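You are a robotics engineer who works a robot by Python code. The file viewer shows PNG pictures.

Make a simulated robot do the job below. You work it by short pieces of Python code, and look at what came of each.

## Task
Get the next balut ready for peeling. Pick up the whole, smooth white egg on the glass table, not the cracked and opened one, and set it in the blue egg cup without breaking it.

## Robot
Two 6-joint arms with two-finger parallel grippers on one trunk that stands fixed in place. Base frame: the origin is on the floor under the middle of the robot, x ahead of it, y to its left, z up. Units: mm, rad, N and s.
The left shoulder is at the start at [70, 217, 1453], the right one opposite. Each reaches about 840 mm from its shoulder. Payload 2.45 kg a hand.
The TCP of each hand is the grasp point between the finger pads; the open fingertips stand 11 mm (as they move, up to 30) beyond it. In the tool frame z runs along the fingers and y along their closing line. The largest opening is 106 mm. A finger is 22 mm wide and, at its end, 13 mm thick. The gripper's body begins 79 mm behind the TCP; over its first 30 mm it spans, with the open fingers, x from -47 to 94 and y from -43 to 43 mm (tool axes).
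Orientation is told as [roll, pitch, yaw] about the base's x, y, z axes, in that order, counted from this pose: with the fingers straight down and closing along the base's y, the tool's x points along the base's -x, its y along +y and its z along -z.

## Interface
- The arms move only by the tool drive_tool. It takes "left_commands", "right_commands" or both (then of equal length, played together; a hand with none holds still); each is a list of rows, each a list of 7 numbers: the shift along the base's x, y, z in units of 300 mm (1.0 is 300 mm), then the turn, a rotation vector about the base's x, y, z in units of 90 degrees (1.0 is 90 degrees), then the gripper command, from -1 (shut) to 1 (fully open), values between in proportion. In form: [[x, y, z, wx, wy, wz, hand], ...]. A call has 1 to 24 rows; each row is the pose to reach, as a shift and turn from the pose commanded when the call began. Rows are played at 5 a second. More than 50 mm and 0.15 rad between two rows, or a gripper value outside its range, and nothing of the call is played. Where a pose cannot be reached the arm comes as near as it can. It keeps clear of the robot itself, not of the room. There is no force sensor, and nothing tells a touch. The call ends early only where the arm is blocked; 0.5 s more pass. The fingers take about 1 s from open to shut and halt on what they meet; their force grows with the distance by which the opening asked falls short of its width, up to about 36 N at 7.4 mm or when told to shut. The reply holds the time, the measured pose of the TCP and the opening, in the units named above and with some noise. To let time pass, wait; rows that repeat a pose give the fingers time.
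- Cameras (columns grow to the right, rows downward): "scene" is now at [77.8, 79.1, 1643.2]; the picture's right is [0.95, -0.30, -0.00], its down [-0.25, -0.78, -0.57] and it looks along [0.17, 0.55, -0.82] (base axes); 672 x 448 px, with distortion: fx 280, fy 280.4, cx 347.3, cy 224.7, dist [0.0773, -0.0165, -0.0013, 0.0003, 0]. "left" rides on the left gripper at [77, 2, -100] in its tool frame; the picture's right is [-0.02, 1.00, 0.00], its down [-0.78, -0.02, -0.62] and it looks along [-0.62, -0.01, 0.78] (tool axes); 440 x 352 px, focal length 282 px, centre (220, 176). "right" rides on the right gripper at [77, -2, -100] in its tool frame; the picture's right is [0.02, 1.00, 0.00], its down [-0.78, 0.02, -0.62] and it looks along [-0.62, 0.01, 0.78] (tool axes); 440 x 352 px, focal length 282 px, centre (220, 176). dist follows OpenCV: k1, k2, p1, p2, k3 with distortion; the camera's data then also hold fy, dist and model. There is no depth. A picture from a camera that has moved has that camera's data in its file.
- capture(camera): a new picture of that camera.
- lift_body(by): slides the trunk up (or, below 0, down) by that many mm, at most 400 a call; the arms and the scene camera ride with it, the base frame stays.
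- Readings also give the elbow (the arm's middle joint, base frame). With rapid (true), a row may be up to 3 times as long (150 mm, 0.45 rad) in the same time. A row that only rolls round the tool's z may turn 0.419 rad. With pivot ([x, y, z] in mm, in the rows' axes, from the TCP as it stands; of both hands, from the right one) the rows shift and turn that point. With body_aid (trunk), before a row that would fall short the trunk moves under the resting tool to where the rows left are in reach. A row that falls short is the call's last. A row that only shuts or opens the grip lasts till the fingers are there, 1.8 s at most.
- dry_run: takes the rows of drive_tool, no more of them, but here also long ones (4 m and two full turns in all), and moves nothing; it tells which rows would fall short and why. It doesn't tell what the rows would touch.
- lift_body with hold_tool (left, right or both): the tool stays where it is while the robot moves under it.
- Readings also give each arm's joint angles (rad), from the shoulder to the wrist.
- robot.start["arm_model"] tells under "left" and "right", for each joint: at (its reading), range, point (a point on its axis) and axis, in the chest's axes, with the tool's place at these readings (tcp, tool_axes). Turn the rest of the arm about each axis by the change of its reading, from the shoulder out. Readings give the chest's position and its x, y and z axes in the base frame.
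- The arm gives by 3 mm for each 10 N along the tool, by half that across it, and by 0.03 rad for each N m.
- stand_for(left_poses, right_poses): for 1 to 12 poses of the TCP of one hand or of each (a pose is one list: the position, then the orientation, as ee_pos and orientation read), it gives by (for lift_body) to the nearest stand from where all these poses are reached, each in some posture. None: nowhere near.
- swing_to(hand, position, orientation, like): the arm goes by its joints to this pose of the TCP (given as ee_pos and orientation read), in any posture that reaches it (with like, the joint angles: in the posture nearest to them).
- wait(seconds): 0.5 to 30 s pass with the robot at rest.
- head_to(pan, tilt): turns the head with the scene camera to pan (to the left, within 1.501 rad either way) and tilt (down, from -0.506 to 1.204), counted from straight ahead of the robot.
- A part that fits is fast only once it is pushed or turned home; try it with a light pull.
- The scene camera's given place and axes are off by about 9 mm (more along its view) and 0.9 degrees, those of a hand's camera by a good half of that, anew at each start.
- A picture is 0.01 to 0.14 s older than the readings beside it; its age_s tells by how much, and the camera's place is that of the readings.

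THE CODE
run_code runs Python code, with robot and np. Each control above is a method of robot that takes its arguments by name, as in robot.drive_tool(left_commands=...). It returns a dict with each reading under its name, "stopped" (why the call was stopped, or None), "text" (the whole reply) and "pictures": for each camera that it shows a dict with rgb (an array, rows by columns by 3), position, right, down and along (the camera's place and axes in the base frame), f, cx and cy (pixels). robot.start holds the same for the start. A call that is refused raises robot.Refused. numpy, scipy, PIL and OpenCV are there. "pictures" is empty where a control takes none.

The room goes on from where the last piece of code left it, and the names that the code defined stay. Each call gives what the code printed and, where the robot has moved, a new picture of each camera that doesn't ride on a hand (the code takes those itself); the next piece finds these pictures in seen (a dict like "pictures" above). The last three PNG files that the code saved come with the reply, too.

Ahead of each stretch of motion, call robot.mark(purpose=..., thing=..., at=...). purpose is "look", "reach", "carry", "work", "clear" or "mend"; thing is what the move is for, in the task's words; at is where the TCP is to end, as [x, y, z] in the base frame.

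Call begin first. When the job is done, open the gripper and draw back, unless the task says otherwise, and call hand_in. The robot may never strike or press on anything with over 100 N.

Request:
begin()

```text
The code runs in /workdir/runs/start0.
clock: 0.0
left_ee_pos: [257.5, 775.3, 1087.0]
left_orientation: [-0.002, 0.0, 0.0]
left_grip_width: 106.1
left_joint angles: [-0.185, 1.375, 0.0, 0.675, 1.597, -1.302, -0.916]
left_elbow: [88.8, 508.4, 1392.0]
right_ee_pos: [532.4, -215.2, 1026.4]
right_orientation: [-0.001, 0.002, 0.0]
right_grip_width: 105.8
right_joint angles: [0.389, 0.003, 0.0, 1.447, 0.003, -1.834, 0.0]
right_elbow: [208.7, -216.0, 1190.3]
trunk travel left (down, up): [-925.0, 15.0]
chest position: [3.7, 2.6, 1451.6]
chest axes: [[1.0, 0.0, -0.0022], [0.0, 1.0, -0.0019], [0.0022, 0.0019, 1.0]]
head pan, tilt: [1.262, 0.956]
at 0 s; pictures: scene
```

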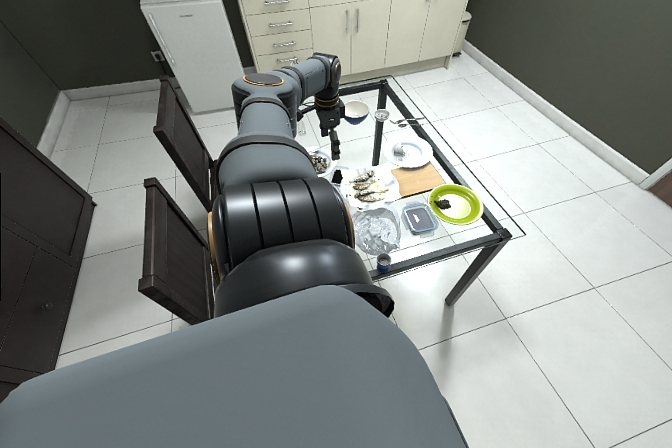

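```python
from PIL import Image
import cv2
print(robot.start.keys())
print(robot.start['text'])
pics={}
for c in ['scene','left','right']:
    r=robot.capture(camera=c)
    p=r['pictures'][c]; pics[c]=p
    print(c,{k:v for k,v in p.items() if k!='rgb'})
Image.fromarray(pics['scene']['rgb'][60:310,260:540]).resize((1120,1000),Image.LANCZOS).save('s.png')
Image.fromarray(pics['left']['rgb']).resize((1100,880),Image.LANCZOS).save('l.png')
Image.fromarray(pics['right']['rgb']).save('r.png')
print(robot.start['arm_model'])
```

```text
dict_keys(['stopped', 'text', 'clock', 'left_ee_pos', 'left_orientation', 'left_grip_width', 'left_joint angles', 'left_elbow', 'right_ee_pos', 'right_orientation', 'right_grip_width', 'right_joint angles', 'right_elbow', 'trunk travel left (down, up)', 'chest position', 'chest axes', 'head pan, tilt', 'pictures', 'arm_model'])
clock: 0.0
left_ee_pos: [257.5, 775.3, 1087.0]
left_orientation: [-0.002, 0.0, 0.0]
left_grip_width: 106.1
left_joint angles: [-0.185, 1.375, 0.0, 0.675, 1.597, -1.302, -0.916]
left_elbow: [88.8, 508.4, 1392.0]
right_ee_pos: [532.4, -215.2, 1026.4]
right_orientation: [-0.001, 0.002, 0.0]
right_grip_width: 105.8
right_joint angles: [0.389, 0.003, 0.0, 1.447, 0.003, -1.834, 0.0]
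right_elbow: [208.7, -216.0, 1190.3]
trunk travel left (down, up): [-925.0, 15.0]
chest position: [3.7, 2.6, 1451.6]
chest axes: [[1.0, 0.0, -0.0022], [0.0, 1.0, -0.0019], [0.0022, 0.0019, 1.0]]
head pan, tilt: [1.262, 0.956]
scene {'position': array([  77.8,   79.1, 1643.2]), 'right': array([ 0.9529, -0.3034, -0.0015]), 'down': array([-0.2492, -0.7797, -0.5744]), 'along': array([ 0.1731,  0.5477, -0.8186]), 'f': 280.0, 'cx': 347.3, 'cy': 224.7, 'fy': 280.4, 'dist': array([ 0.0773, -0.0165, -0.0013,  0.0003,  0.    ]), 'model': 'radial', 'age_s': 0.125}
left {'position': array([ 181.9,  777.7, 1186.2]), 'right': array([ 0.0228,  0.9998, -0.0013]), 'down': array([ 0.7843, -0.017 ,  0.6202]), 'along': array([ 0.62  , -0.0151, -0.7845]), 'f': 281.6, 'cx': 220.0, 'cy': 176.0, 'age_s': 0.121}
right {'position': array([ 454.2, -217.8, 1127.6]), 'right': array([-0.0206,  0.9998, -0.0011]), 'down': array([0.7834, 0.0168, 0.6214]), 'along': array([ 0.6213,  0.012 , -0.7836]), 'f': 281.6, 'cx': 220.0, 'cy': 176.0, 'age_s': 0.13}
{'left': {'at': [-0.18588, 1.37602, 0.0, 0.67597, 1.59715, -1.30219, -0.91665], 'range': [[-1.15192, 2.96706], [-0.40143, 2.56563], [0.0, 0.0], [0.03491, 2.51327], [-2.86234, 2.86234], [-2.00713, 0.95993], [-3.00197, 3.00197]], 'point': [[66.8, 144.8, 0.9], [66.8, 213.9, 1.0], [63.6, 301.5, -15.8], [85.3, 505.9, -60.5], [122.6, 603.1, -86.7], [251.4, 771.0, -144.0], [251.6, 771.2, -199.0]], 'axis': [[0.0, -1.0, -0.0019], [0.9832, 0.0004, -0.1826], [0.0, 0.0, 0.0], [-0.1791, -0.1917, -0.965], [-0.5875, -0.7659, 0.2612], [0.7936, -0.6085, 0.0009], [-0.0033, -0.0029, 1.0]], 'slides': [False, False, False, False, False, False, False], 'tcp': [252.1, 771.7, -361.0], 'tool_axes': [[-1.0, -0.0001, -0.0033], [-0.0001, 1.0, 0.0029], [0.0033, 0.0029, -1.0]]}, 'right':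 {'at': [0.38938, 0.00262, 0.0, 1.44653, 0.00332, -1.83469, -0.00017], 'range': [[-1.15192, 2.96706], [-0.40143, 2.56563], [0.0, 0.0], [0.03491, 2.51327], [-2.86234, 2.86234], [-2.00713, 0.95993], [-3.00197, 3.00197]], 'point': [[66.8, -150.5, 0.3], [66.8, -219.5, 0.2], [100.9, -219.6, -82.4], [207.7, -219.8, -263.6], [315.0, -219.9, -264.9], [526.5, -220.1, -207.0], [526.7, -219.9, -262.0]], 'axis': [[0.0, -1.0, -0.0019], [-0.9243, 0.0007, -0.3817], [0.0, 0.0, 0.0], [-0.001, -1.0, 0.0005], [0.9645, -0.0008, 0.2641], [-0.0001, -1.0, -0.0027], [0.0034, 0.0027, -1.0]], 'slides': [False, False, False, False, False, False, False], 'tcp': [527.2, -219.5, -424.0], 'tool_axes': [[-1.0, -0.0001, -0.0034], [-0.0001, 1.0, 0.0027], [0.0034, 0.0027, -1.0]]}}
at 0 s; pictures: s.png, l.png, r.png
```

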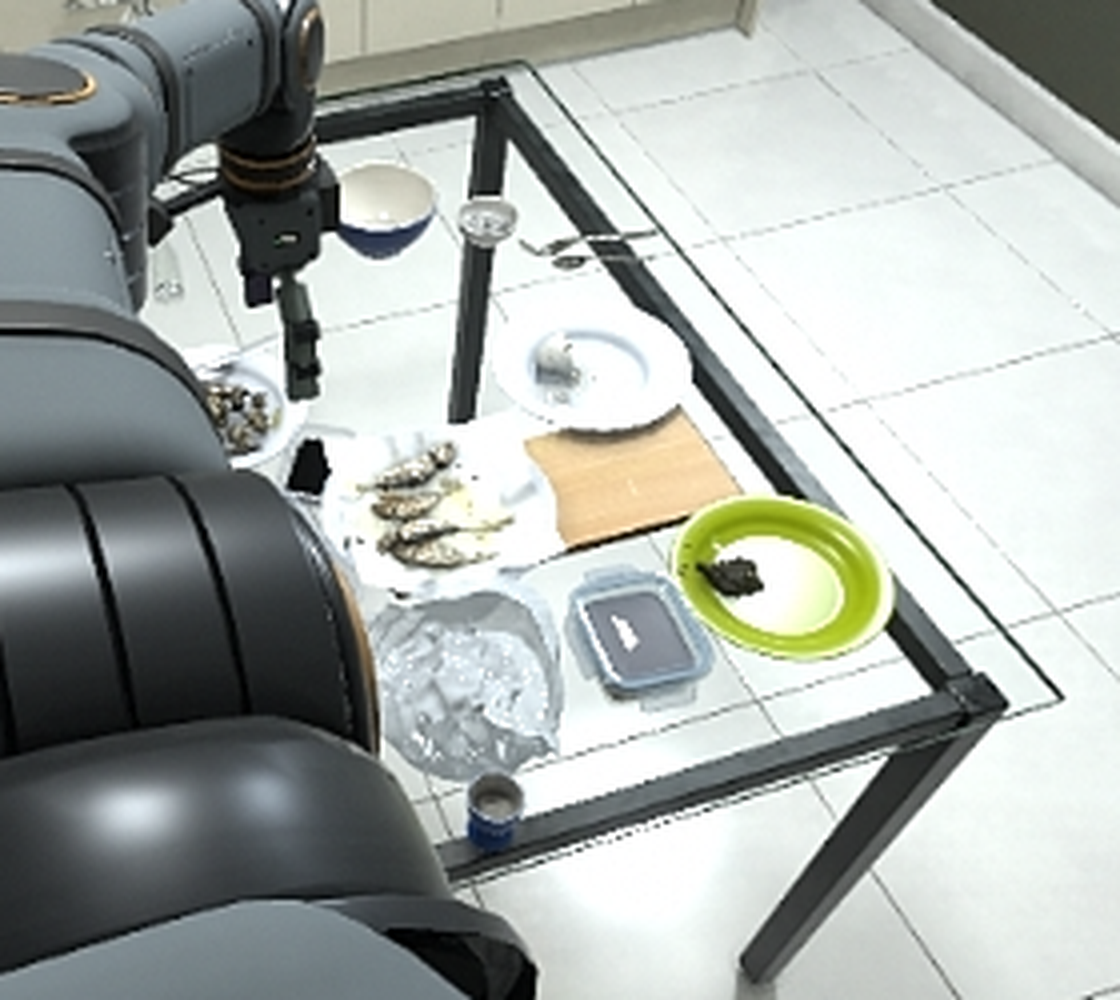

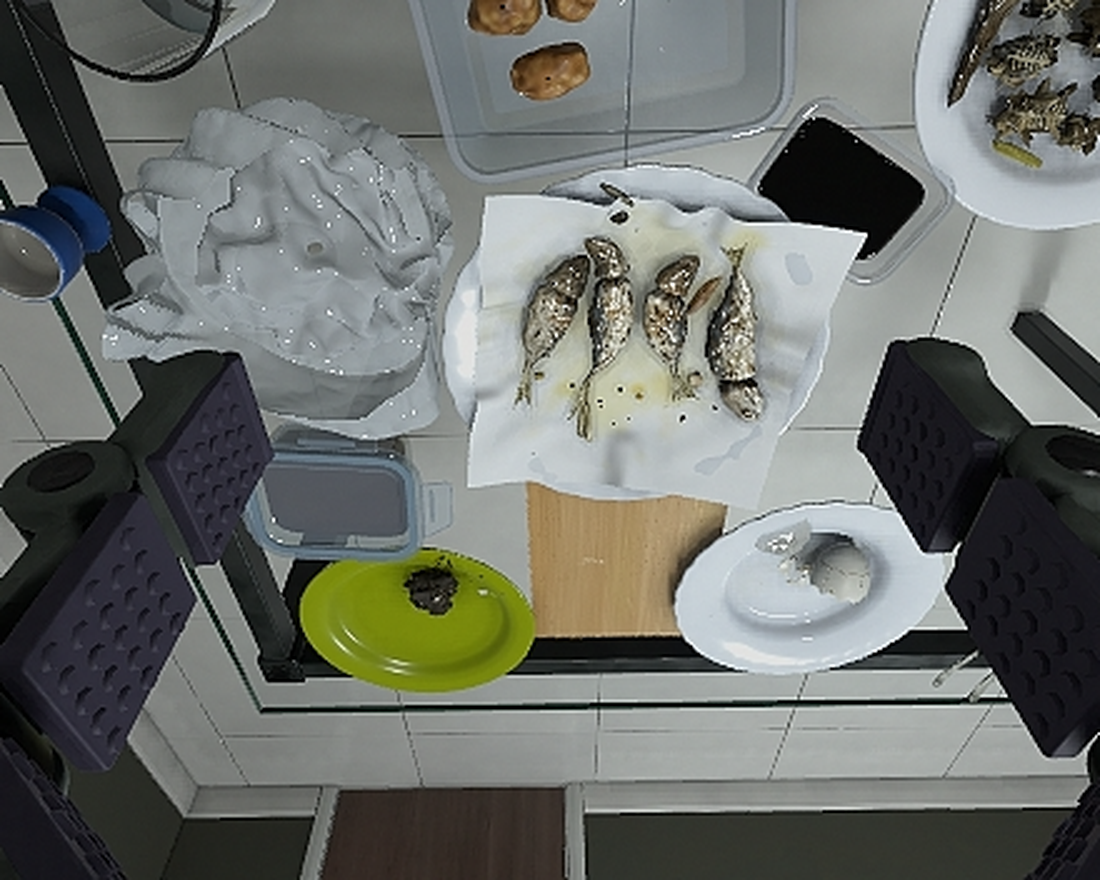

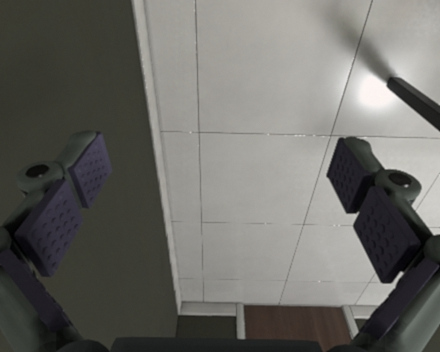

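```python
def ray(p,u,v):
    if 'dist' in p and p['dist'] is not None:
        K=np.array([[p['f'],0,p['cx']],[0,p.get('fy',p['f']),p['cy']],[0,0,1.]])
        x,y=cv2.undistortPoints(np.array([[[u,v]]],float),K,np.array(p['dist'],float))[0,0]
    else:
        x,y=(u-p['cx'])/p['f'],(v-p['cy'])/p['f']
    d=x*np.array(p['right'])+y*np.array(p['down'])+np.array(p['along'])
    return np.array(p['position'],float),d/np.linalg.norm(d)
def onz(p,u,v,z):
    o,d=ray(p,u,v); return o+d*(z-o[2])/d[2]
def tri(*obs):
    A=np.zeros((3,3));b=np.zeros(3);R=[]
    for p,u,v in obs:
        o,d=ray(p,u,v);M=np.eye(3)-np.outer(d,d);A+=M;b+=M@o;R.append((o,M))
    X=np.linalg.solve(A,b)
    return X.round(1),[round(np.linalg.norm(M@(X-o)),1) for o,M in R]
def proj(p,X):
    d=np.array(X,float)-p['position']
    c=np.array([d@p['right'],d@p['down'],d@p['along']])
    if 'dist' in p:
        K=np.array([[p['f'],0,p['cx']],[0,p.get('fy',p['f']),p['cy']],[0,0,1.]])
        return cv2.projectPoints(c[None],np.zeros(3),np.zeros(3),K,np.array(p['dist'],float))[0][0,0]
    return np.array([p['cx']+p['f']*c[0]/c[2],p['cy']+p['f']*c[1]/c[2]])
S=pics['scene'];L=pics['left']
def s4(u,v): return (S,260+u/4-.5,60+v/4-.5)
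def l4(u,v): return (L,u/2.5-.5,v/2.5-.5)
print('glass corner',tri(s4(1063,698),l4(262,710)))
print('board corner',tri(s4(682,405),l4(672,636)))
print('board corner2',tri(s4(566,550),l4(527,484)))
print('cup top',tri(s4(496,796),l4(15,258)))
print('cup base',tri(s4(490,835),l4(75,220)))
print('cracked',tri(s4(555,358),l4(840,570)))
print('green lump',tri(s4(735,577),l4(432,588)))
print('sauce',tri(s4(310,467),l4(845,180)))
Image.fromarray(S['rgb'][40:340,120:420]).resize((1200,1200),Image.LANCZOS).save('s.png')
```

```text
glass corner (array([885.7, 438.3, 755.2]), [np.float64(7.3), np.float64(7.3)])
board corner (array([711.6, 870.7, 792.1]), [np.float64(7.1), np.float64(7.1)])
board corner2 (array([532.1, 743.8, 768.2]), [np.float64(18.3), np.float64(18.3)])
cup top (array([334.3, 470.4, 808.8]), [np.float64(6.3), np.float64(6.3)])
cup base (array([336.3, 467.2, 742. ]), [np.float64(7.7), np.float64(7.7)])
cracked (array([617. , 994.6, 792.2]), [np.float64(14.0), np.float64(14.0)])
green lump (array([670.7, 655. , 764.3]), [np.float64(9.3), np.float64(9.3)])
sauce (array([317. , 952.8, 742.4]), [np.float64(12.4), np.float64(12.4)])
at 0 s; pictures: s.png
```

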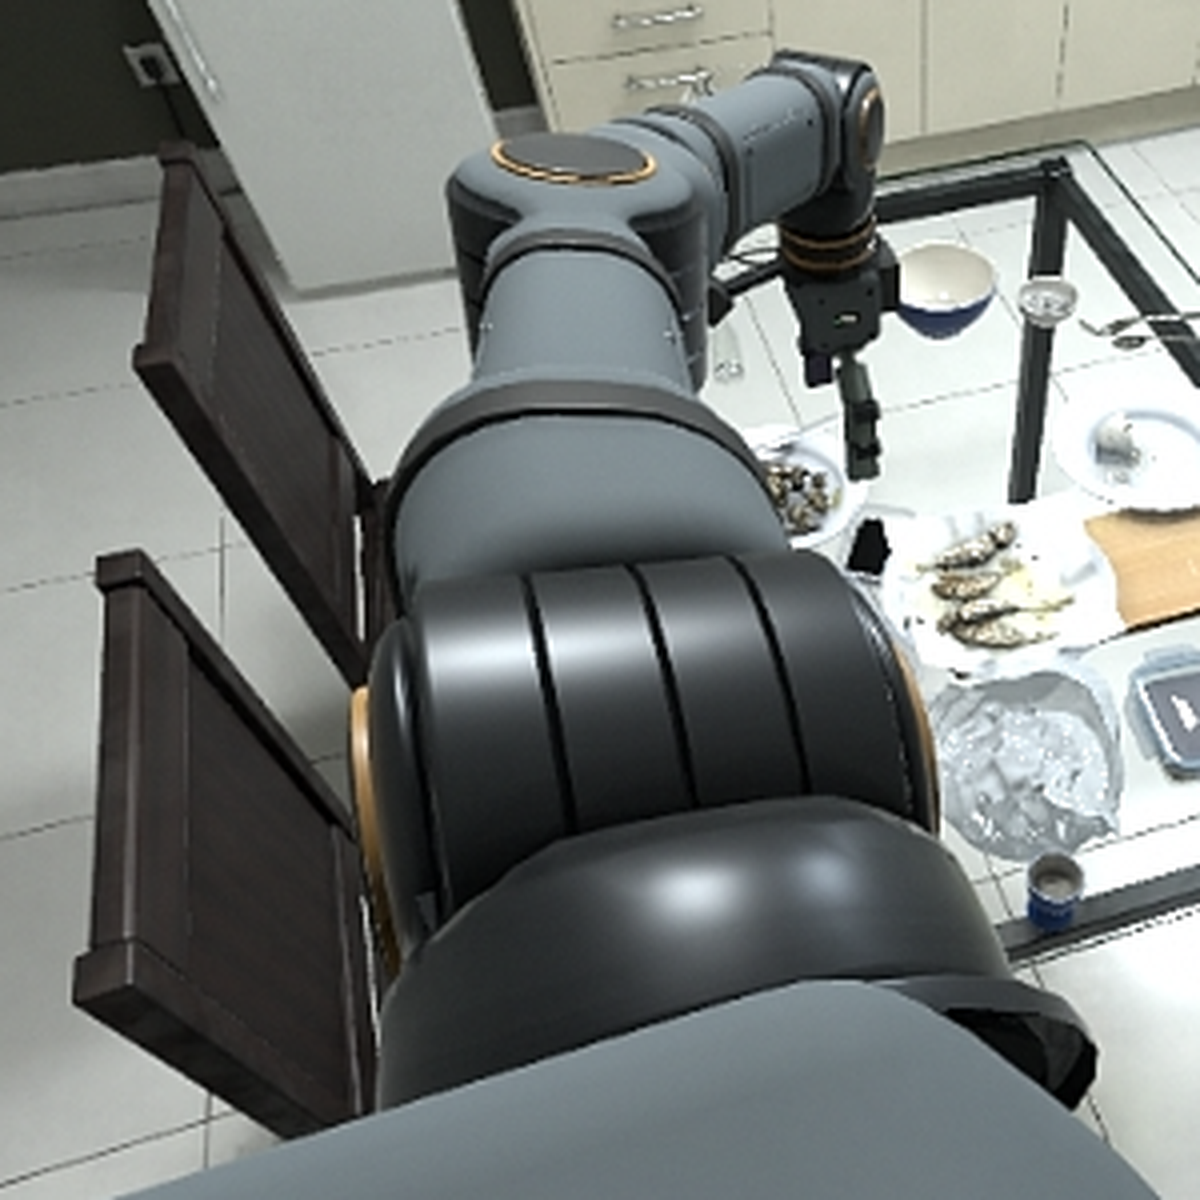

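```python
from scipy.spatial.transform import Rotation as Rot
print(onz(S,391,75,752),onz(S,525,234,752), onz(S,302,132,752))
for uv in [(147,180),(138,288),(162,77),(153,128)]: print(uv,onz(S,*uv,1000))
def rows_lin(dp,rv,g0,g1,n):
    out=[]
    for i in range(1,n+1):
        t=i/n; s=t*t*(3-2*t)
        out.append(list(np.array(dp)*s/300)+list(np.array(rv)*s/(np.pi/2))+[g0+(g1-g0)*t])
    return out
rows=rows_lin([-130,0,0],[0,0.32,0],1,1,6)
print(robot.dry_run(left_commands=rows)['text'])
```

```text
[ 847.42230781 1637.77104761  752.        ] [878.72974751 434.9842754  752.        ] [ 221.95860352 1282.08996805  752.        ]
(147, 180) [-316.93903719  852.58161021 1000.        ]
(138, 288) [-309.65016     485.75037358 1000.        ]
(162, 77) [-293.87509665 1457.61501595 1000.        ]
(153, 128) [-313.17690846 1113.70526354 1000.        ]
left hand would fall short: row 3, 4, 5, 6 (row 3: the arm is stretched; short by 21.0 mm and 0.052 rad; no clear posture reaches the last pose from here; with body_aid the robot looks for a place from which the rows are in reach)
at 0 s; pictures: scene
```

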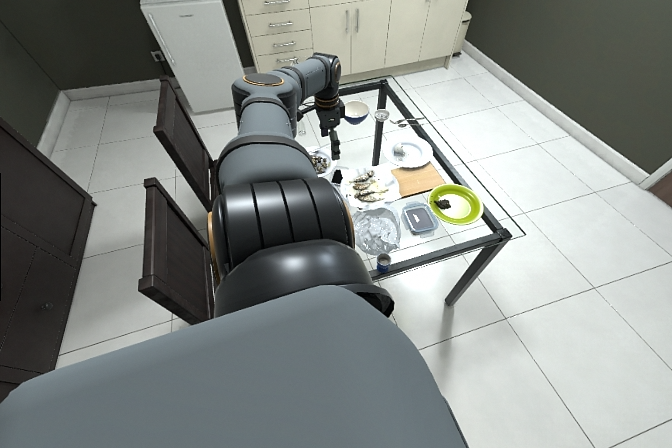

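```python
for dp,rv in [([-130,-80,0],[0,0.32,0]),([-130,-60,0],[0,0.32,0]),([-130,-100,0],[0,0.32,0]),([-200,-80,0],[0,0.1,0]),([-100,-80,0],[0,0.4,0])]:
    print(dp,rv,robot.dry_run(left_commands=rows_lin(dp,rv,1,1,7))['text'])
for uv in [(110,80),(275,0),(215,0),(20,0),(600,0),(920,60)]:
    print(uv,[onz(*l4(*uv),z).round() for z in (752,850,950)])
Image.fromarray(L['rgb'][0:130,0:200]).resize((1200,780),Image.LANCZOS).save('l.png')
```

```text
[-130, -80, 0] [0, 0.32, 0] left hand would fall short: row 2, 3, 4, 5, 6, 7 (row 2: the arm can't take that pose from this posture; short by 17.0 mm and 0.035 rad; no clear posture reaches the last pose from here; it does with the tool turned by [0.0, 0.524, 0.0] rad about the base axes; with body_aid the robot looks for a place from which the rows are in reach)
[-130, -60, 0] [0, 0.32, 0] left hand would fall short: row 2, 3, 4, 5, 6, 7 (row 2: the arm can't take that pose from this posture; short by 14.0 mm and 0.035 rad; no clear posture reaches the last pose from here; with body_aid the robot looks for a place from which the rows are in reach)
[-130, -100, 0] [0, 0.32, 0] left hand would fall short: row 2, 3, 4, 5, 6, 7 (row 2: the arm can't take that pose from this posture; short by 20.0 mm and 0.035 rad; no clear posture reaches the last pose from here; with body_aid the robot looks for a place from which the rows are in reach)
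[-200, -80, 0] [0, 0.1, 0] left hand would fall short: row 2, 3, 4, 5, 6, 7 (row 2: the arm is stretched; short by 31.0 mm and 0.017 rad; no clear posture reaches the last pose from here; with body_aid the robot looks for a place from which the rows are in reach)
[-100, -80, 0] [0, 0.4, 0] left hand would fall short: row 2, 3, 4, 5, 6, 7 (row 2: the arm can't take that pose from this posture; short by 10.0 mm and 0.035 rad; no clear posture reaches the last pose from here; with body_aid the robot looks for a place from which the rows are in reach)
(110, 80) [array([262., 528., 752.]), array([244., 585., 850.]), array([225., 642., 950.])]
(275, 0) [array([226., 631., 752.]), array([216., 664., 850.]), array([206., 698., 950.])]
(215, 0) [array([225., 599., 752.]), array([216., 640., 850.]), array([206., 681., 950.])]
(20, 0) [array([223., 497., 752.]), array([214., 560., 850.]), array([204., 625., 950.])]
(600, 0) [array([230., 802., 752.]), array([219., 796., 850.]), array([208., 791., 950.])]
(920, 60) [array([262., 978., 752.]), array([244., 933., 850.]), array([226., 887., 950.])]
at 0 s; pictures: scene, l.png
```

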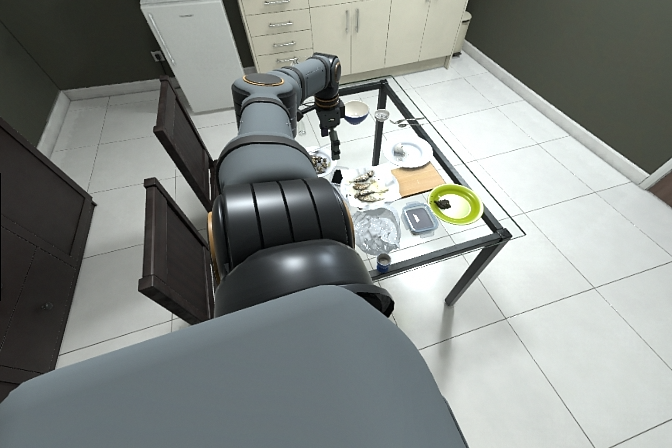

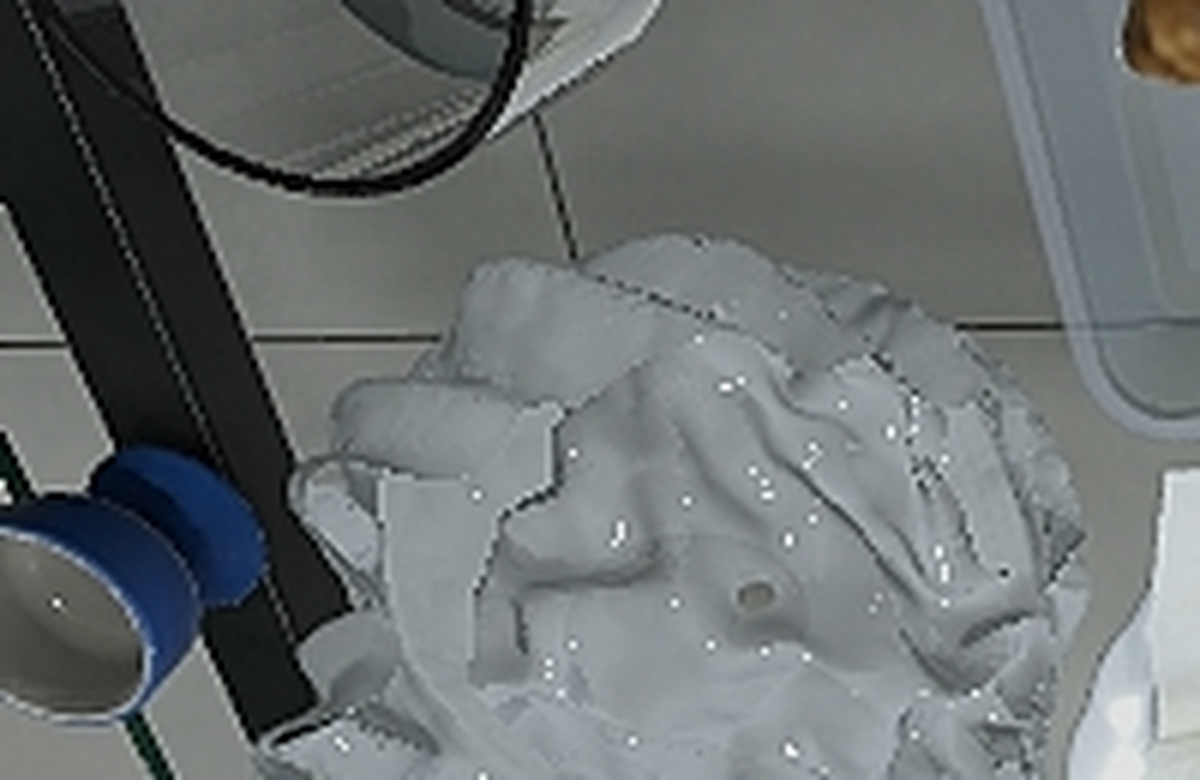

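```python
from scipy.optimize import least_squares
AM=robot.start['arm_model']['left']
chest0=np.array(robot.start['chest position']);CA=np.array(robot.start['chest axes']).T
R0=np.diag([-1.,1,-1])
def fk(q,dz=0,full=False):
    R=np.eye(3);t=np.zeros(3);pts=[]
    for i in range(7):
        a=np.array(AM['axis'][i]);p=np.array(AM['point'][i])
        pts.append(CA@(R@p+t)+chest0+[0,0,dz])
        if np.linalg.norm(a)<.5: continue
        Ri=Rot.from_rotvec(a/np.linalg.norm(a)*(q[i]-AM['at'][i])).as_matrix()
        t=R@(p-Ri@p)+t;R=R@Ri
    P=CA@(R@np.array(AM['tcp'])+t)+chest0+[0,0,dz];T=CA@R@np.array(AM['tool_axes']).T
    return (P,T,pts) if full else (P,T)
q0=np.array(robot.start['left_joint angles'])
print(fk(q0,full=True))
idx=[0,1,3,4,5,6];lo=np.array(AM['range'])[idx,0];hi=np.array(AM['range'])[idx,1]
def ori(rpy): return Rot.from_euler('xyz',rpy).as_matrix()@R0
def ik(P,T,qi,dz=0):
    def f(x):
        q=np.zeros(7);q[idx]=x;p,t=fk(q,dz)
        return np.r_[p-P,300*Rot.from_matrix(t@T.T).as_rotvec()]
    r=least_squares(f,np.clip(np.array(qi)[idx],lo+1e-4,hi-1e-4),bounds=(lo,hi))
    q=np.zeros(7);q[idx]=r.x
    return q,np.linalg.norm(r.fun)
P0=np.array(robot.start['left_ee_pos'])
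for dp,rpy in [([-130,-80,0],[0,.32,0]),([0,-80,0],[0,.6,0]),([0,0,0],[0,.6,0]),([-50,-100,0],[0,.6,0]),([0,-150,0],[0,.6,0]),([0,0,0],[0,0,1.57]),([0,-150,0],[0,0,1.57]),([-50,-200,0],[0,0,1.57]),([-50,-200,0],[0,0,0]),([-100,-200,-100],[0,0,0])]:
    q,e=ik(P0+dp,ori(rpy),q0);print(dp,rpy,q.round(2),round(e,1))
for x in (0,50,100,150,200,335):
    print(x,[ (y,robot.stand_for(left_poses=[[x,y,780,0,0,0]]).get('by')) for y in (470,550,650,750)])
```

```text
(array([ 254.91647345,  773.54419874, 1088.19829841]), array([[-1.00000458e+00, -1.82793856e-03,  1.79176961e-03],
       [-1.84095160e-03,  1.00000425e+00,  4.13220025e-04],
       [-1.79223142e-03,  4.10266043e-04, -1.00001218e+00]]), [array([  70.50198,  147.40171, 1452.07792]), array([  70.50222754,  216.5019    , 1452.04662995]), array([  67.26377005,  304.05232363, 1434.99659996]), array([  88.86682337,  508.32611206, 1389.67470028]), array([ 126.01837463,  605.49619931, 1363.1533264 ]), array([ 254.54385557,  773.38387007, 1305.20109415]), array([ 254.66085908,  773.44711713, 1250.20029532])])
[-130, -80, 0] [0, 0.32, 0] [-0.87  1.57  0.    0.84  1.97 -1.29 -0.81] 60.4
[0, -80, 0] [0, 0.6, 0] [ 0.36  1.04  0.    0.74  0.55 -1.91 -0.74] 0.0
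[0, 0, 0] [0, 0.6, 0] [ 0.85  1.    0.    0.19  0.1  -1.63 -0.99] 34.4
[-50, -100, 0] [0, 0.6, 0] [-0.31  1.36  0.    1.1   1.26 -1.73 -0.46] 0.0
[0, -150, 0] [0, 0.6, 0] [-0.05  1.18  0.    1.2   1.01 -1.94 -0.37] 0.0
[0, 0, 0] [0, 0, 1.57] [-0.07  1.33  0.    0.63  1.48 -1.34  0.63] 0.0
[0, -150, 0] [0, 0, 1.57] [-0.62  1.57  0.    1.15  1.87 -1.15  1.07] 73.3
[-50, -200, 0] [0, 0, 1.57] [-0.71  1.57  0.    1.28  1.84 -1.12  1.18] 121.1
[-50, -200, 0] [0, 0, 0] [-0.71  1.57  0.    1.28  1.84 -1.12 -0.39] 121.1
[-100, -200, -100] [0, 0, 0] [-1.15  1.55  0.    1.36  2.02 -0.56 -0.51] 78.1
0 [(470, 0.0), (550, 0.0), (650, -100.0), (750, None)]
50 [(470, 0.0), (550, 0.0), (650, -100.0), (750, None)]
100 [(470, 0.0), (550, 0.0), (650, -100.0), (750, None)]
150 [(470, -100.0), (550, -100.0), (650, -100.0), (750, None)]
200 [(470, -100.0), (550, -100.0), (650, -100.0), (750, None)]
335 [(470, -200.0), (550, -200.0), (650, -200.0), (750, None)]
at 0 s; pictures: scene
```

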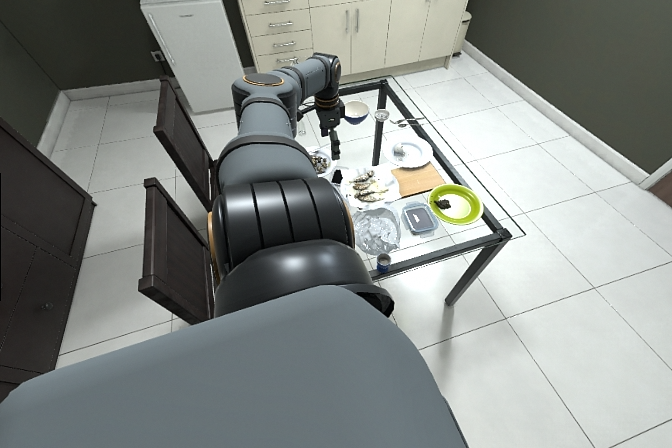

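```python
rows=rows_lin([-30,-110,0],[0,0.55,0],1,1,7)
d=robot.dry_run(left_commands=rows);print(d['text'])
if 'fall short' not in d['text'] or 'no row' in d['text'].lower():
    robot.mark(purpose='look',thing='whole white egg',at=[227,665,1087])
    r=robot.drive_tool(left_commands=rows);print(r['text'])
    L2=robot.capture(camera='left')['pictures']['left']
    Image.fromarray(L2['rgb']).resize((1320,1056),Image.LANCZOS).save('l.png')
```

```text
left hand would fall short: row 3, 4, 5, 6 (row 3: the arm can't take that pose from this posture; short by 11.0 mm and 0.052 rad; another posture of the arm reaches the last pose; with body_aid the robot looks for a place from which the rows are in reach)
at 0 s; pictures: scene
```

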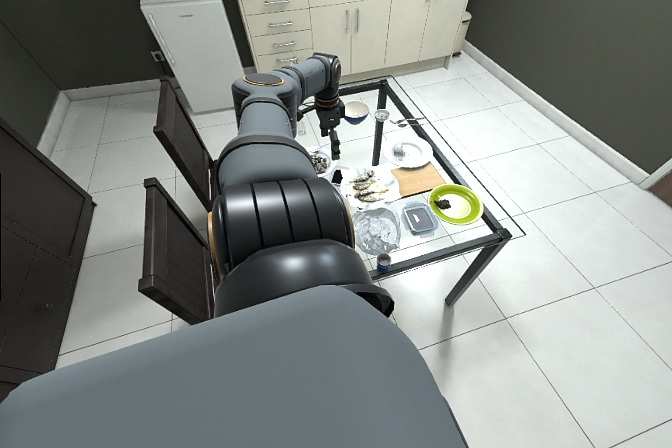

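```python
def rows_from_poses(poses,Pc,Tc,g):
    g=np.broadcast_to(g,(len(poses),))
    return [list((P-Pc)/300)+list(Rot.from_matrix(T@Tc.T).as_rotvec()/(np.pi/2))+[float(gi)] for (P,T),gi in zip(poses,g)]
def smooth(n): 
    t=np.arange(1,n+1)/n; return t*t*(3-2*t)
Pf,Tf=fk(q0)
for dp,pit in [([0,-110,-20],0.55),([0,-120,-40],0.55),([10,-110,-20],0.58)]:
    q1,e=ik(Pf+dp,ori([0,pit,0]),q0)
    poses=[fk(q0+(q1-q0)*s) for s in smooth(7)]
    rows=rows_from_poses(poses,Pf,Tf,1)
    print(dp,q1.round(2),e,[p.round() for p,_ in poses])
    print(robot.dry_run(left_commands=rows)['text'])
```

```text
[0, -110, -20] [ 0.06  1.12  0.    1.    0.88 -1.87 -0.53] 4.933713854490997e-13 [array([ 253.,  765., 1083.]), array([ 250.,  744., 1072.]), array([ 247.,  719., 1062.]), array([ 247.,  696., 1058.]), array([ 249.,  679., 1061.]), array([ 253.,  668., 1066.]), array([ 255.,  664., 1068.])]
every row is in reach
[0, -120, -40] [ 0.06  1.08  0.    1.    0.85 -1.84 -0.52] 2.9430734175772935e-13 [array([ 253.,  765., 1082.]), array([ 249.,  743., 1067.]), array([ 245.,  716., 1053.]), array([ 245.,  691., 1045.]), array([ 248.,  671., 1044.]), array([ 253.,  658., 1047.]), array([ 255.,  654., 1048.])]
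every row is in reach
[10, -110, -20] [ 0.2   1.04  0.    0.92  0.71 -1.92 -0.59] 5.151392102198814e-13 [array([ 252.,  765., 1082.]), array([ 248.,  745., 1069.]), array([ 245.,  720., 1058.]), array([ 247.,  698., 1054.]), array([ 254.,  680., 1058.]), array([ 261.,  668., 1065.]), array([ 265.,  664., 1068.])]
every row is in reach
at 0 s; pictures: scene
```

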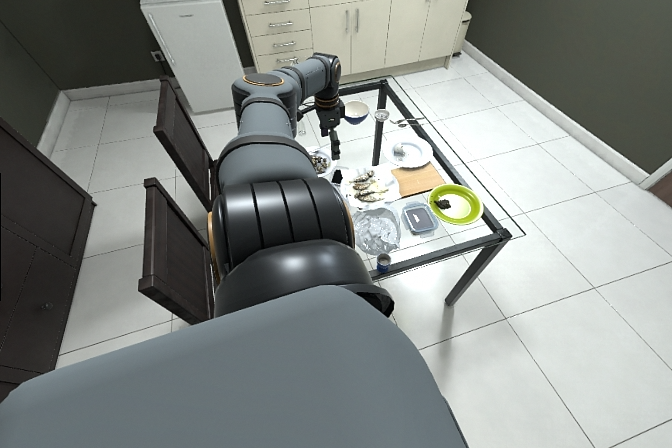

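```python
q1,e=ik(Pf+[0,-110,-20],ori([0,.55,0]),q0)
poses=[fk(q0+(q1-q0)*s) for s in smooth(7)]
rows=rows_from_poses(poses,Pf,Tf,1)
robot.mark(purpose='look',thing='whole white egg',at=[257,665,1067])
r=robot.drive_tool(left_commands=rows);print(r['text'])
L2=robot.capture(camera='left')['pictures']['left']
Image.fromarray(L2['rgb']).resize((1320,1056),Image.LANCZOS).save('l.png')
```

```text
clock: 2.6
left_ee_pos: [255.1, 662.0, 1068.6]
left_orientation: [0.0, 0.548, -0.007]
left_grip_width: 106.1
left_joint angles: [0.012, 1.145, 0.0, 1.038, 0.932, -1.852, -0.508]
left_elbow: [102.3, 486.3, 1330.3]
right_ee_pos: [532.2, -214.8, 1026.6]
right_orientation: [-0.001, 0.002, 0.0]
right_grip_width: 105.8
right_joint angles: [0.389, 0.0, 0.0, 1.449, 0.0, -1.838, 0.0]
right_elbow: [208.7, -216.0, 1190.3]
left joints allow a turn about the tool's z of: [2.443, -3.491]
trunk travel left (down, up): [-925.0, 15.0]
chest position: [3.9, 2.2, 1451.6]
chest axes: [[1.0, 0.0, -0.0023], [0.0, 1.0, -0.0016], [0.0023, 0.0016, 1.0]]
head pan, tilt: [1.262, 0.956]
at 3 s; pictures: scene, l.png
```

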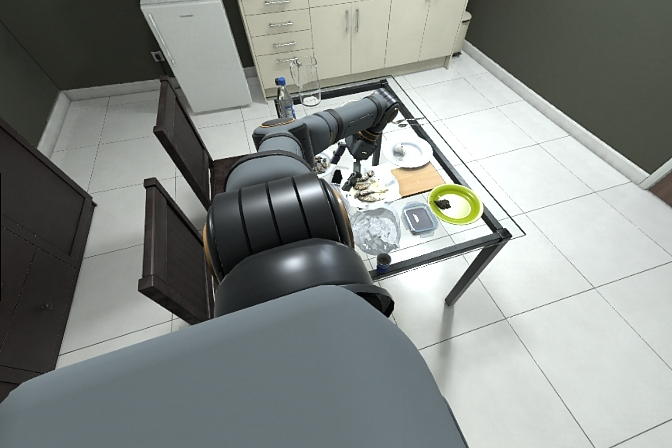

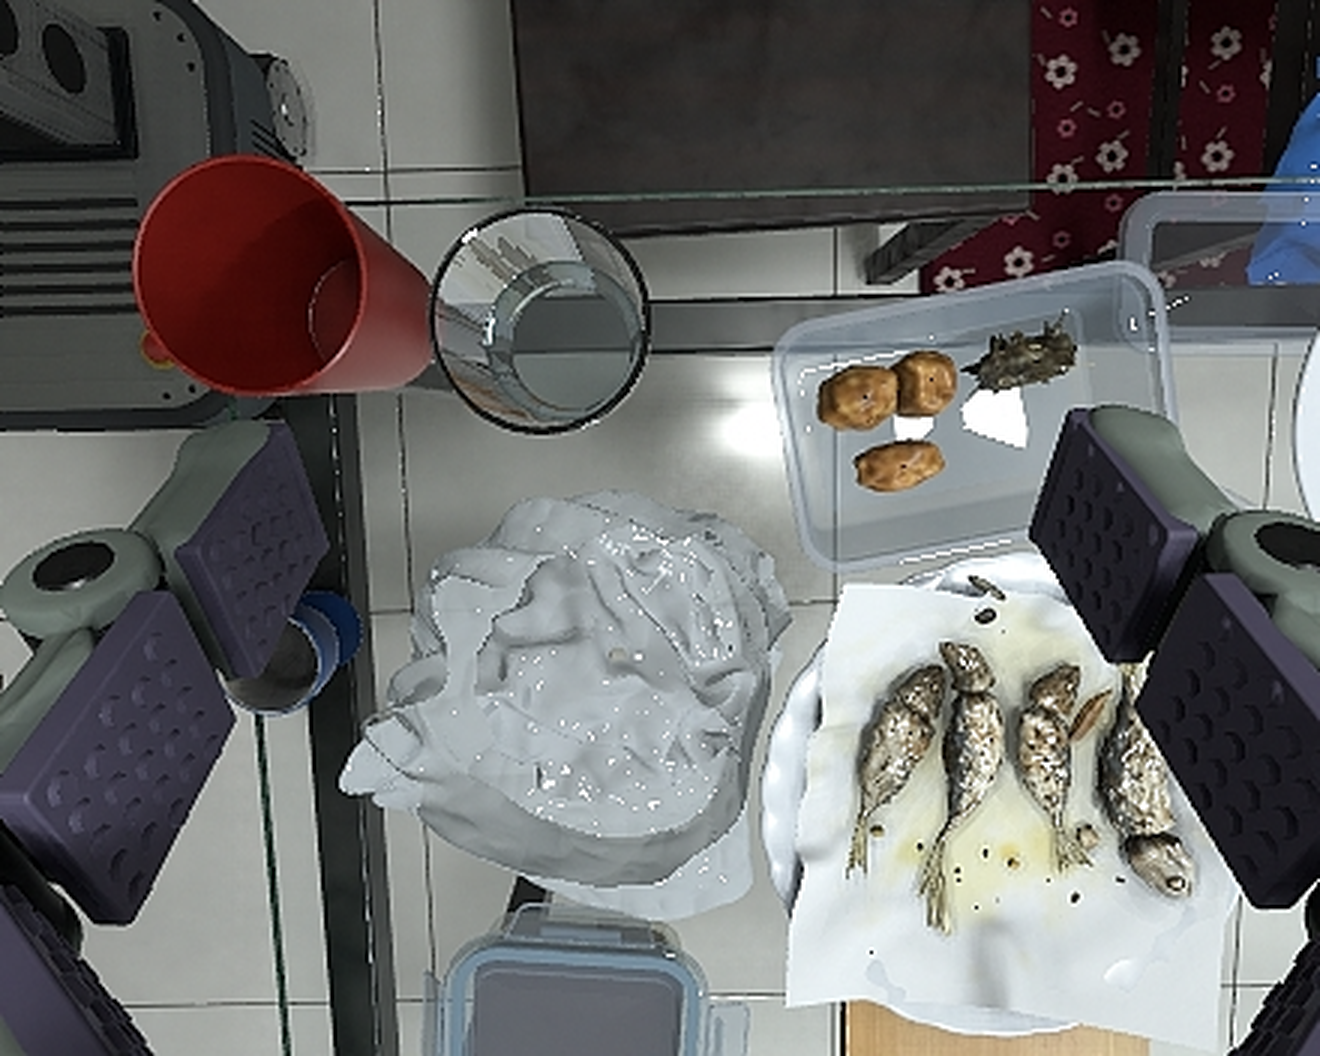

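```python
def avg(c,n=6):
    ps=[robot.capture(camera=c)['pictures'][c] for _ in range(n)]
    p=dict(ps[-1]);p['rgb']=np.mean([x['rgb'].astype(float) for x in ps],0).round().astype(np.uint8)
    for k in ('position','right','down','along'): p[k]=np.mean([x[k] for x in ps],0)
    return p
S2=avg('scene')
def crop(p,box,s,name,gam=1):
    a=p['rgb'][box[1]:box[3],box[0]:box[2]].astype(float)/255
    Image.fromarray((a**gam*255).astype(np.uint8)).resize(((box[2]-box[0])*s,(box[3]-box[1])*s),Image.BICUBIC).save(name)
crop(S,(290,70,470,210),7,'a.png',2.5)
crop(S2,(260,50,440,190),7,'b.png',2.0)
crop(S2,(340,150,530,290),7,'c.png',2.5)
```

```text
at 3 s; pictures: a.png, b.png, c.png
```

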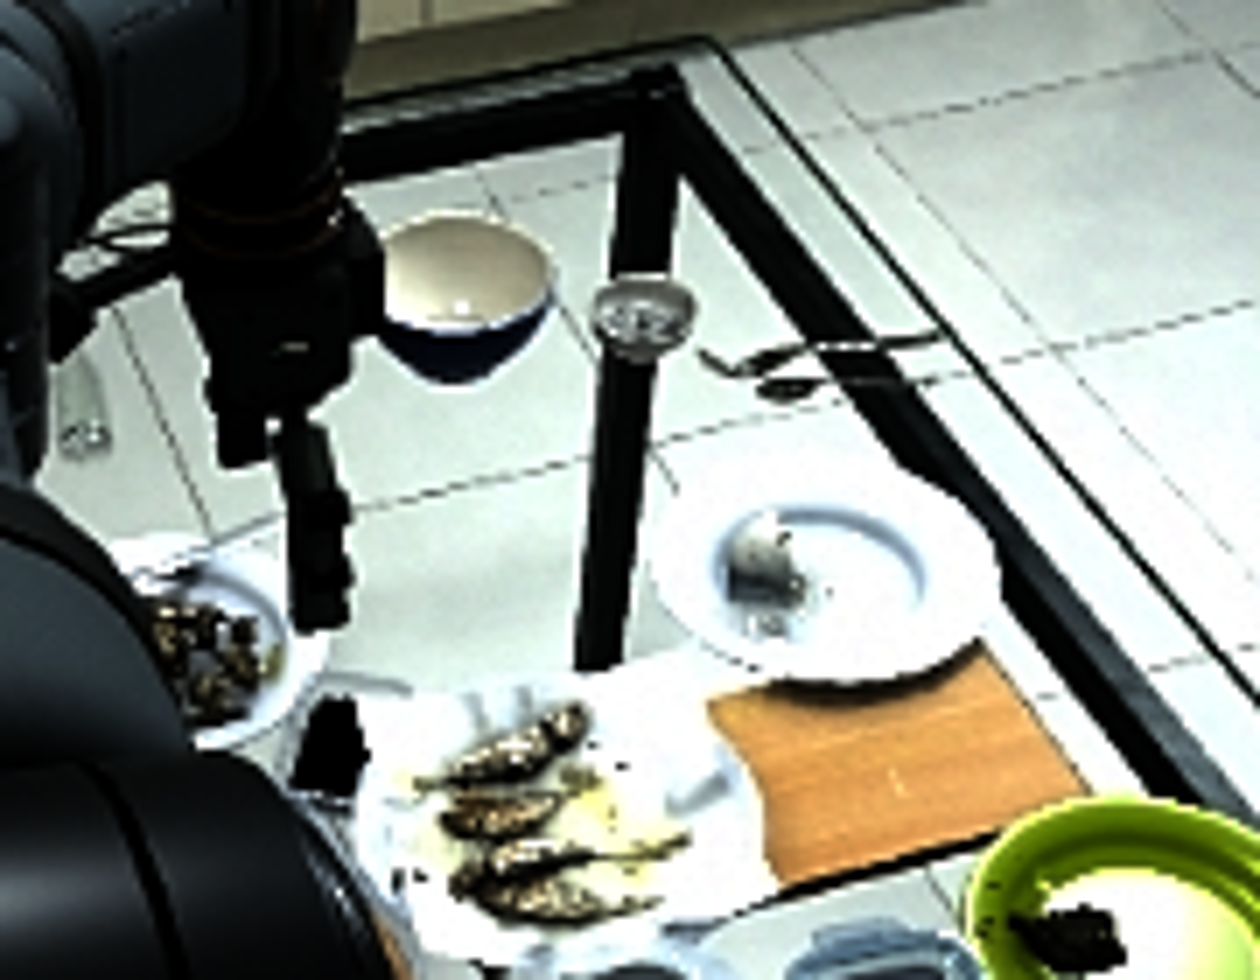

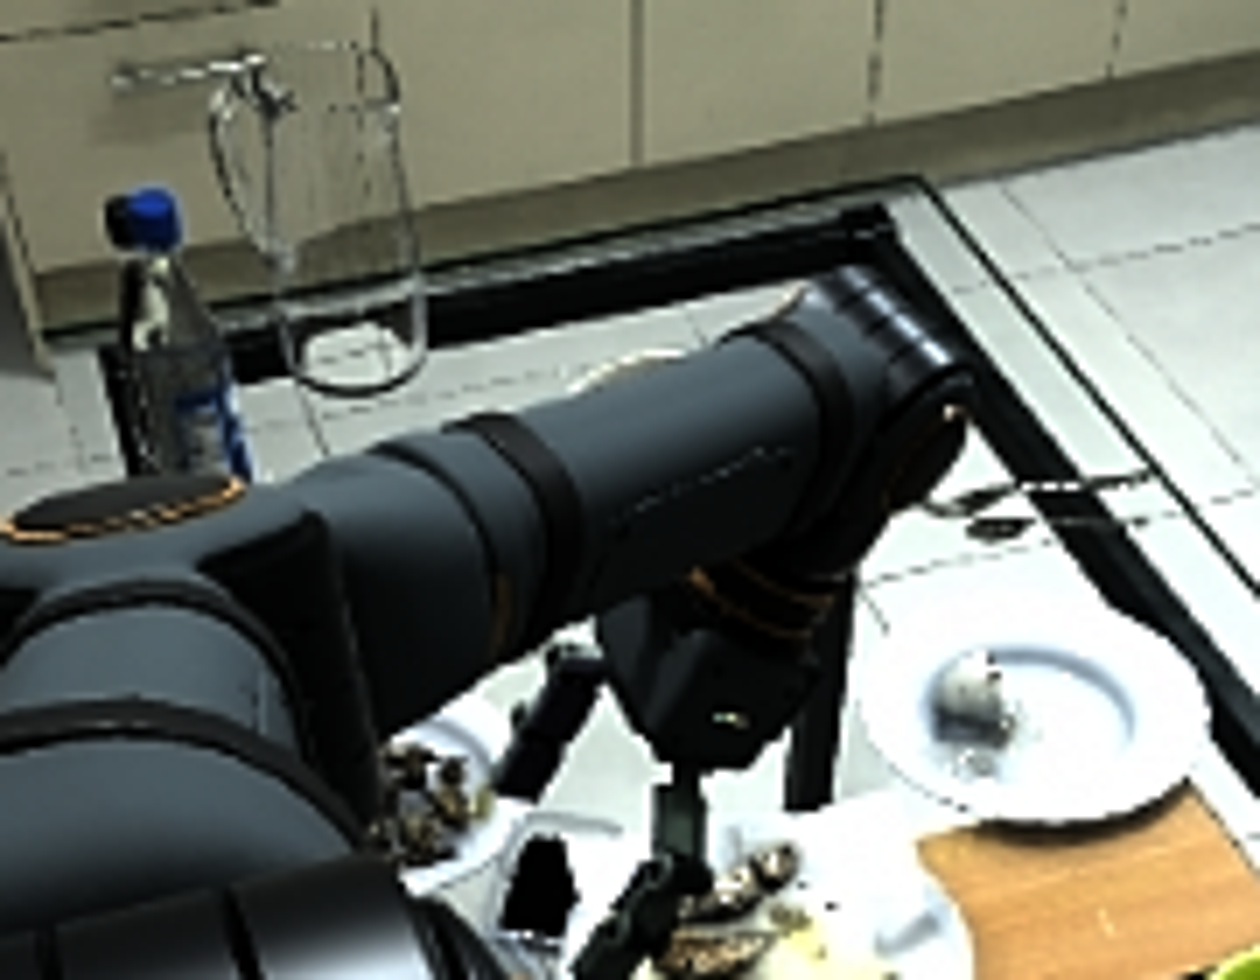

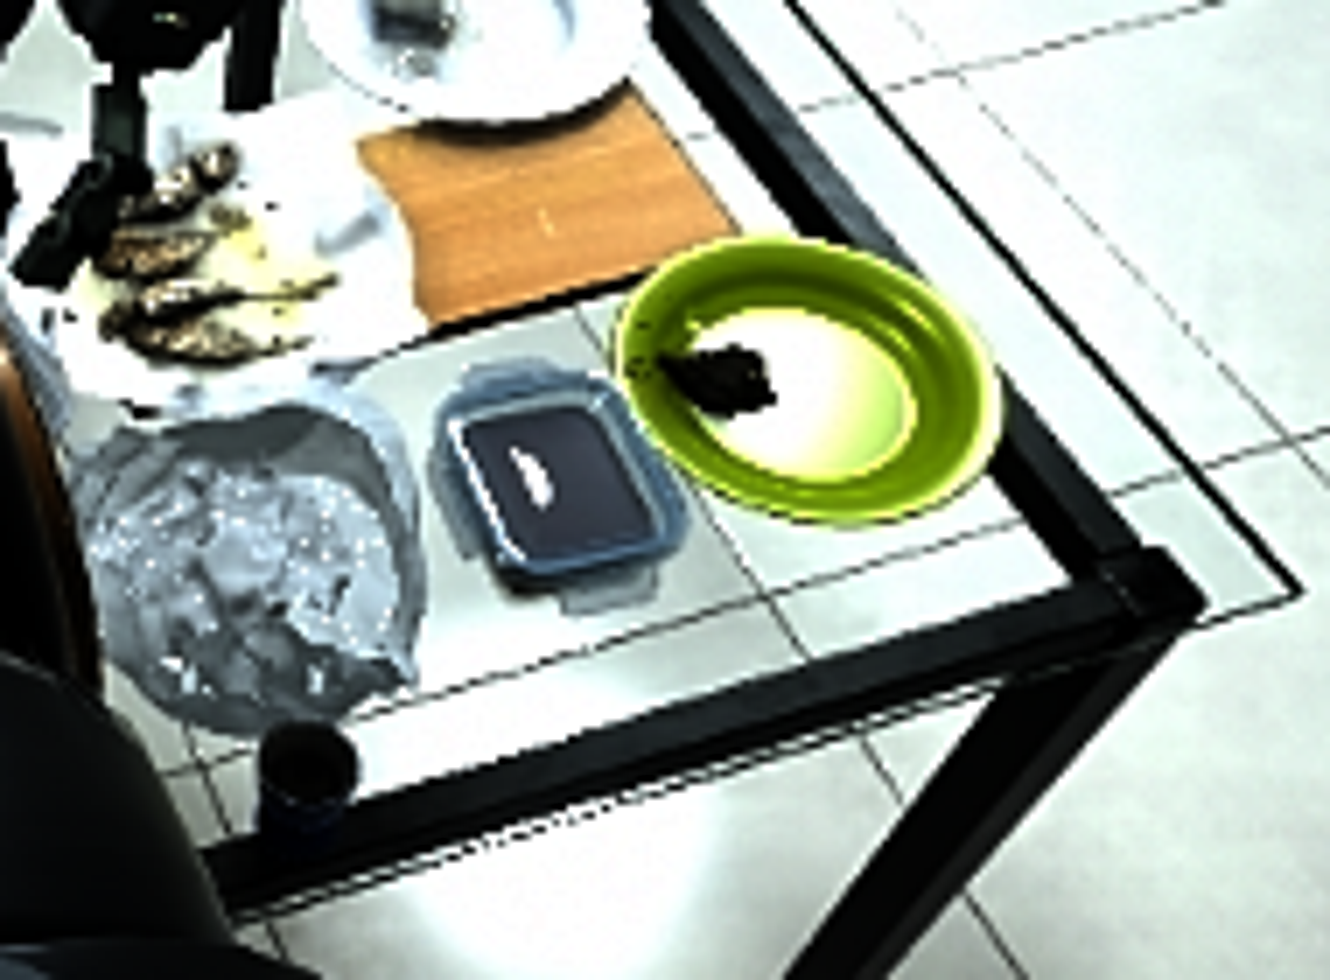

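```python
L2a=avg('left')
def ortho(p,z=765,x0=50,x1=900,y0=400,y1=1400,s=0.7):
    xs=np.arange(x0,x1,1/s);ys=np.arange(y1,y0,-1/s)
    X,Y=np.meshgrid(xs,ys);D=np.stack([X,Y,np.full_like(X,z)],-1)-p['position']
    a=D@p['right']/(D@p['along']);b=D@p['down']/(D@p['along'])
    if 'dist' in p:
        k1,k2,p1,p2,_=p['dist'];r2=a*a+b*b;f=1+k1*r2+k2*r2*r2
        a,b=a*f+2*p1*a*b+p2*(r2+2*a*a),b*f+p1*(r2+2*b*b)+2*p2*a*b
    im=cv2.remap(p['rgb'],(p['cx']+p['f']*a).astype('f4'),(p['cy']+p['f']*b).astype('f4'),cv2.INTER_CUBIC)
    for x in range(int(np.ceil(x0/100)*100),x1,100):
        cv2.putText(im,str(x),(int((x-x0)*s)-10,12),0,.4,(255,0,0),1)
        for y in range(int(np.ceil(y0/100)*100),y1,100): cv2.drawMarker(im,(int((x-x0)*s),int((y1-y)*s)),(255,0,0),0,5)
    for y in range(int(np.ceil(y0/100)*100),y1,100): cv2.putText(im,str(y),(0,int((y1-y)*s)+4),0,.4,(255,0,0),1)
    return im
Image.fromarray(np.vstack([np.hstack([ortho(L),ortho(L2a)]),np.hstack([ortho(S),ortho(S2)])])).save('a.png')
crop(L2a,(30,40,230,260),5,'b.png')
crop(L2a,(240,30,440,230),5,'c.png')
```

```text
at 3 s; pictures: a.png, b.png, c.png
```

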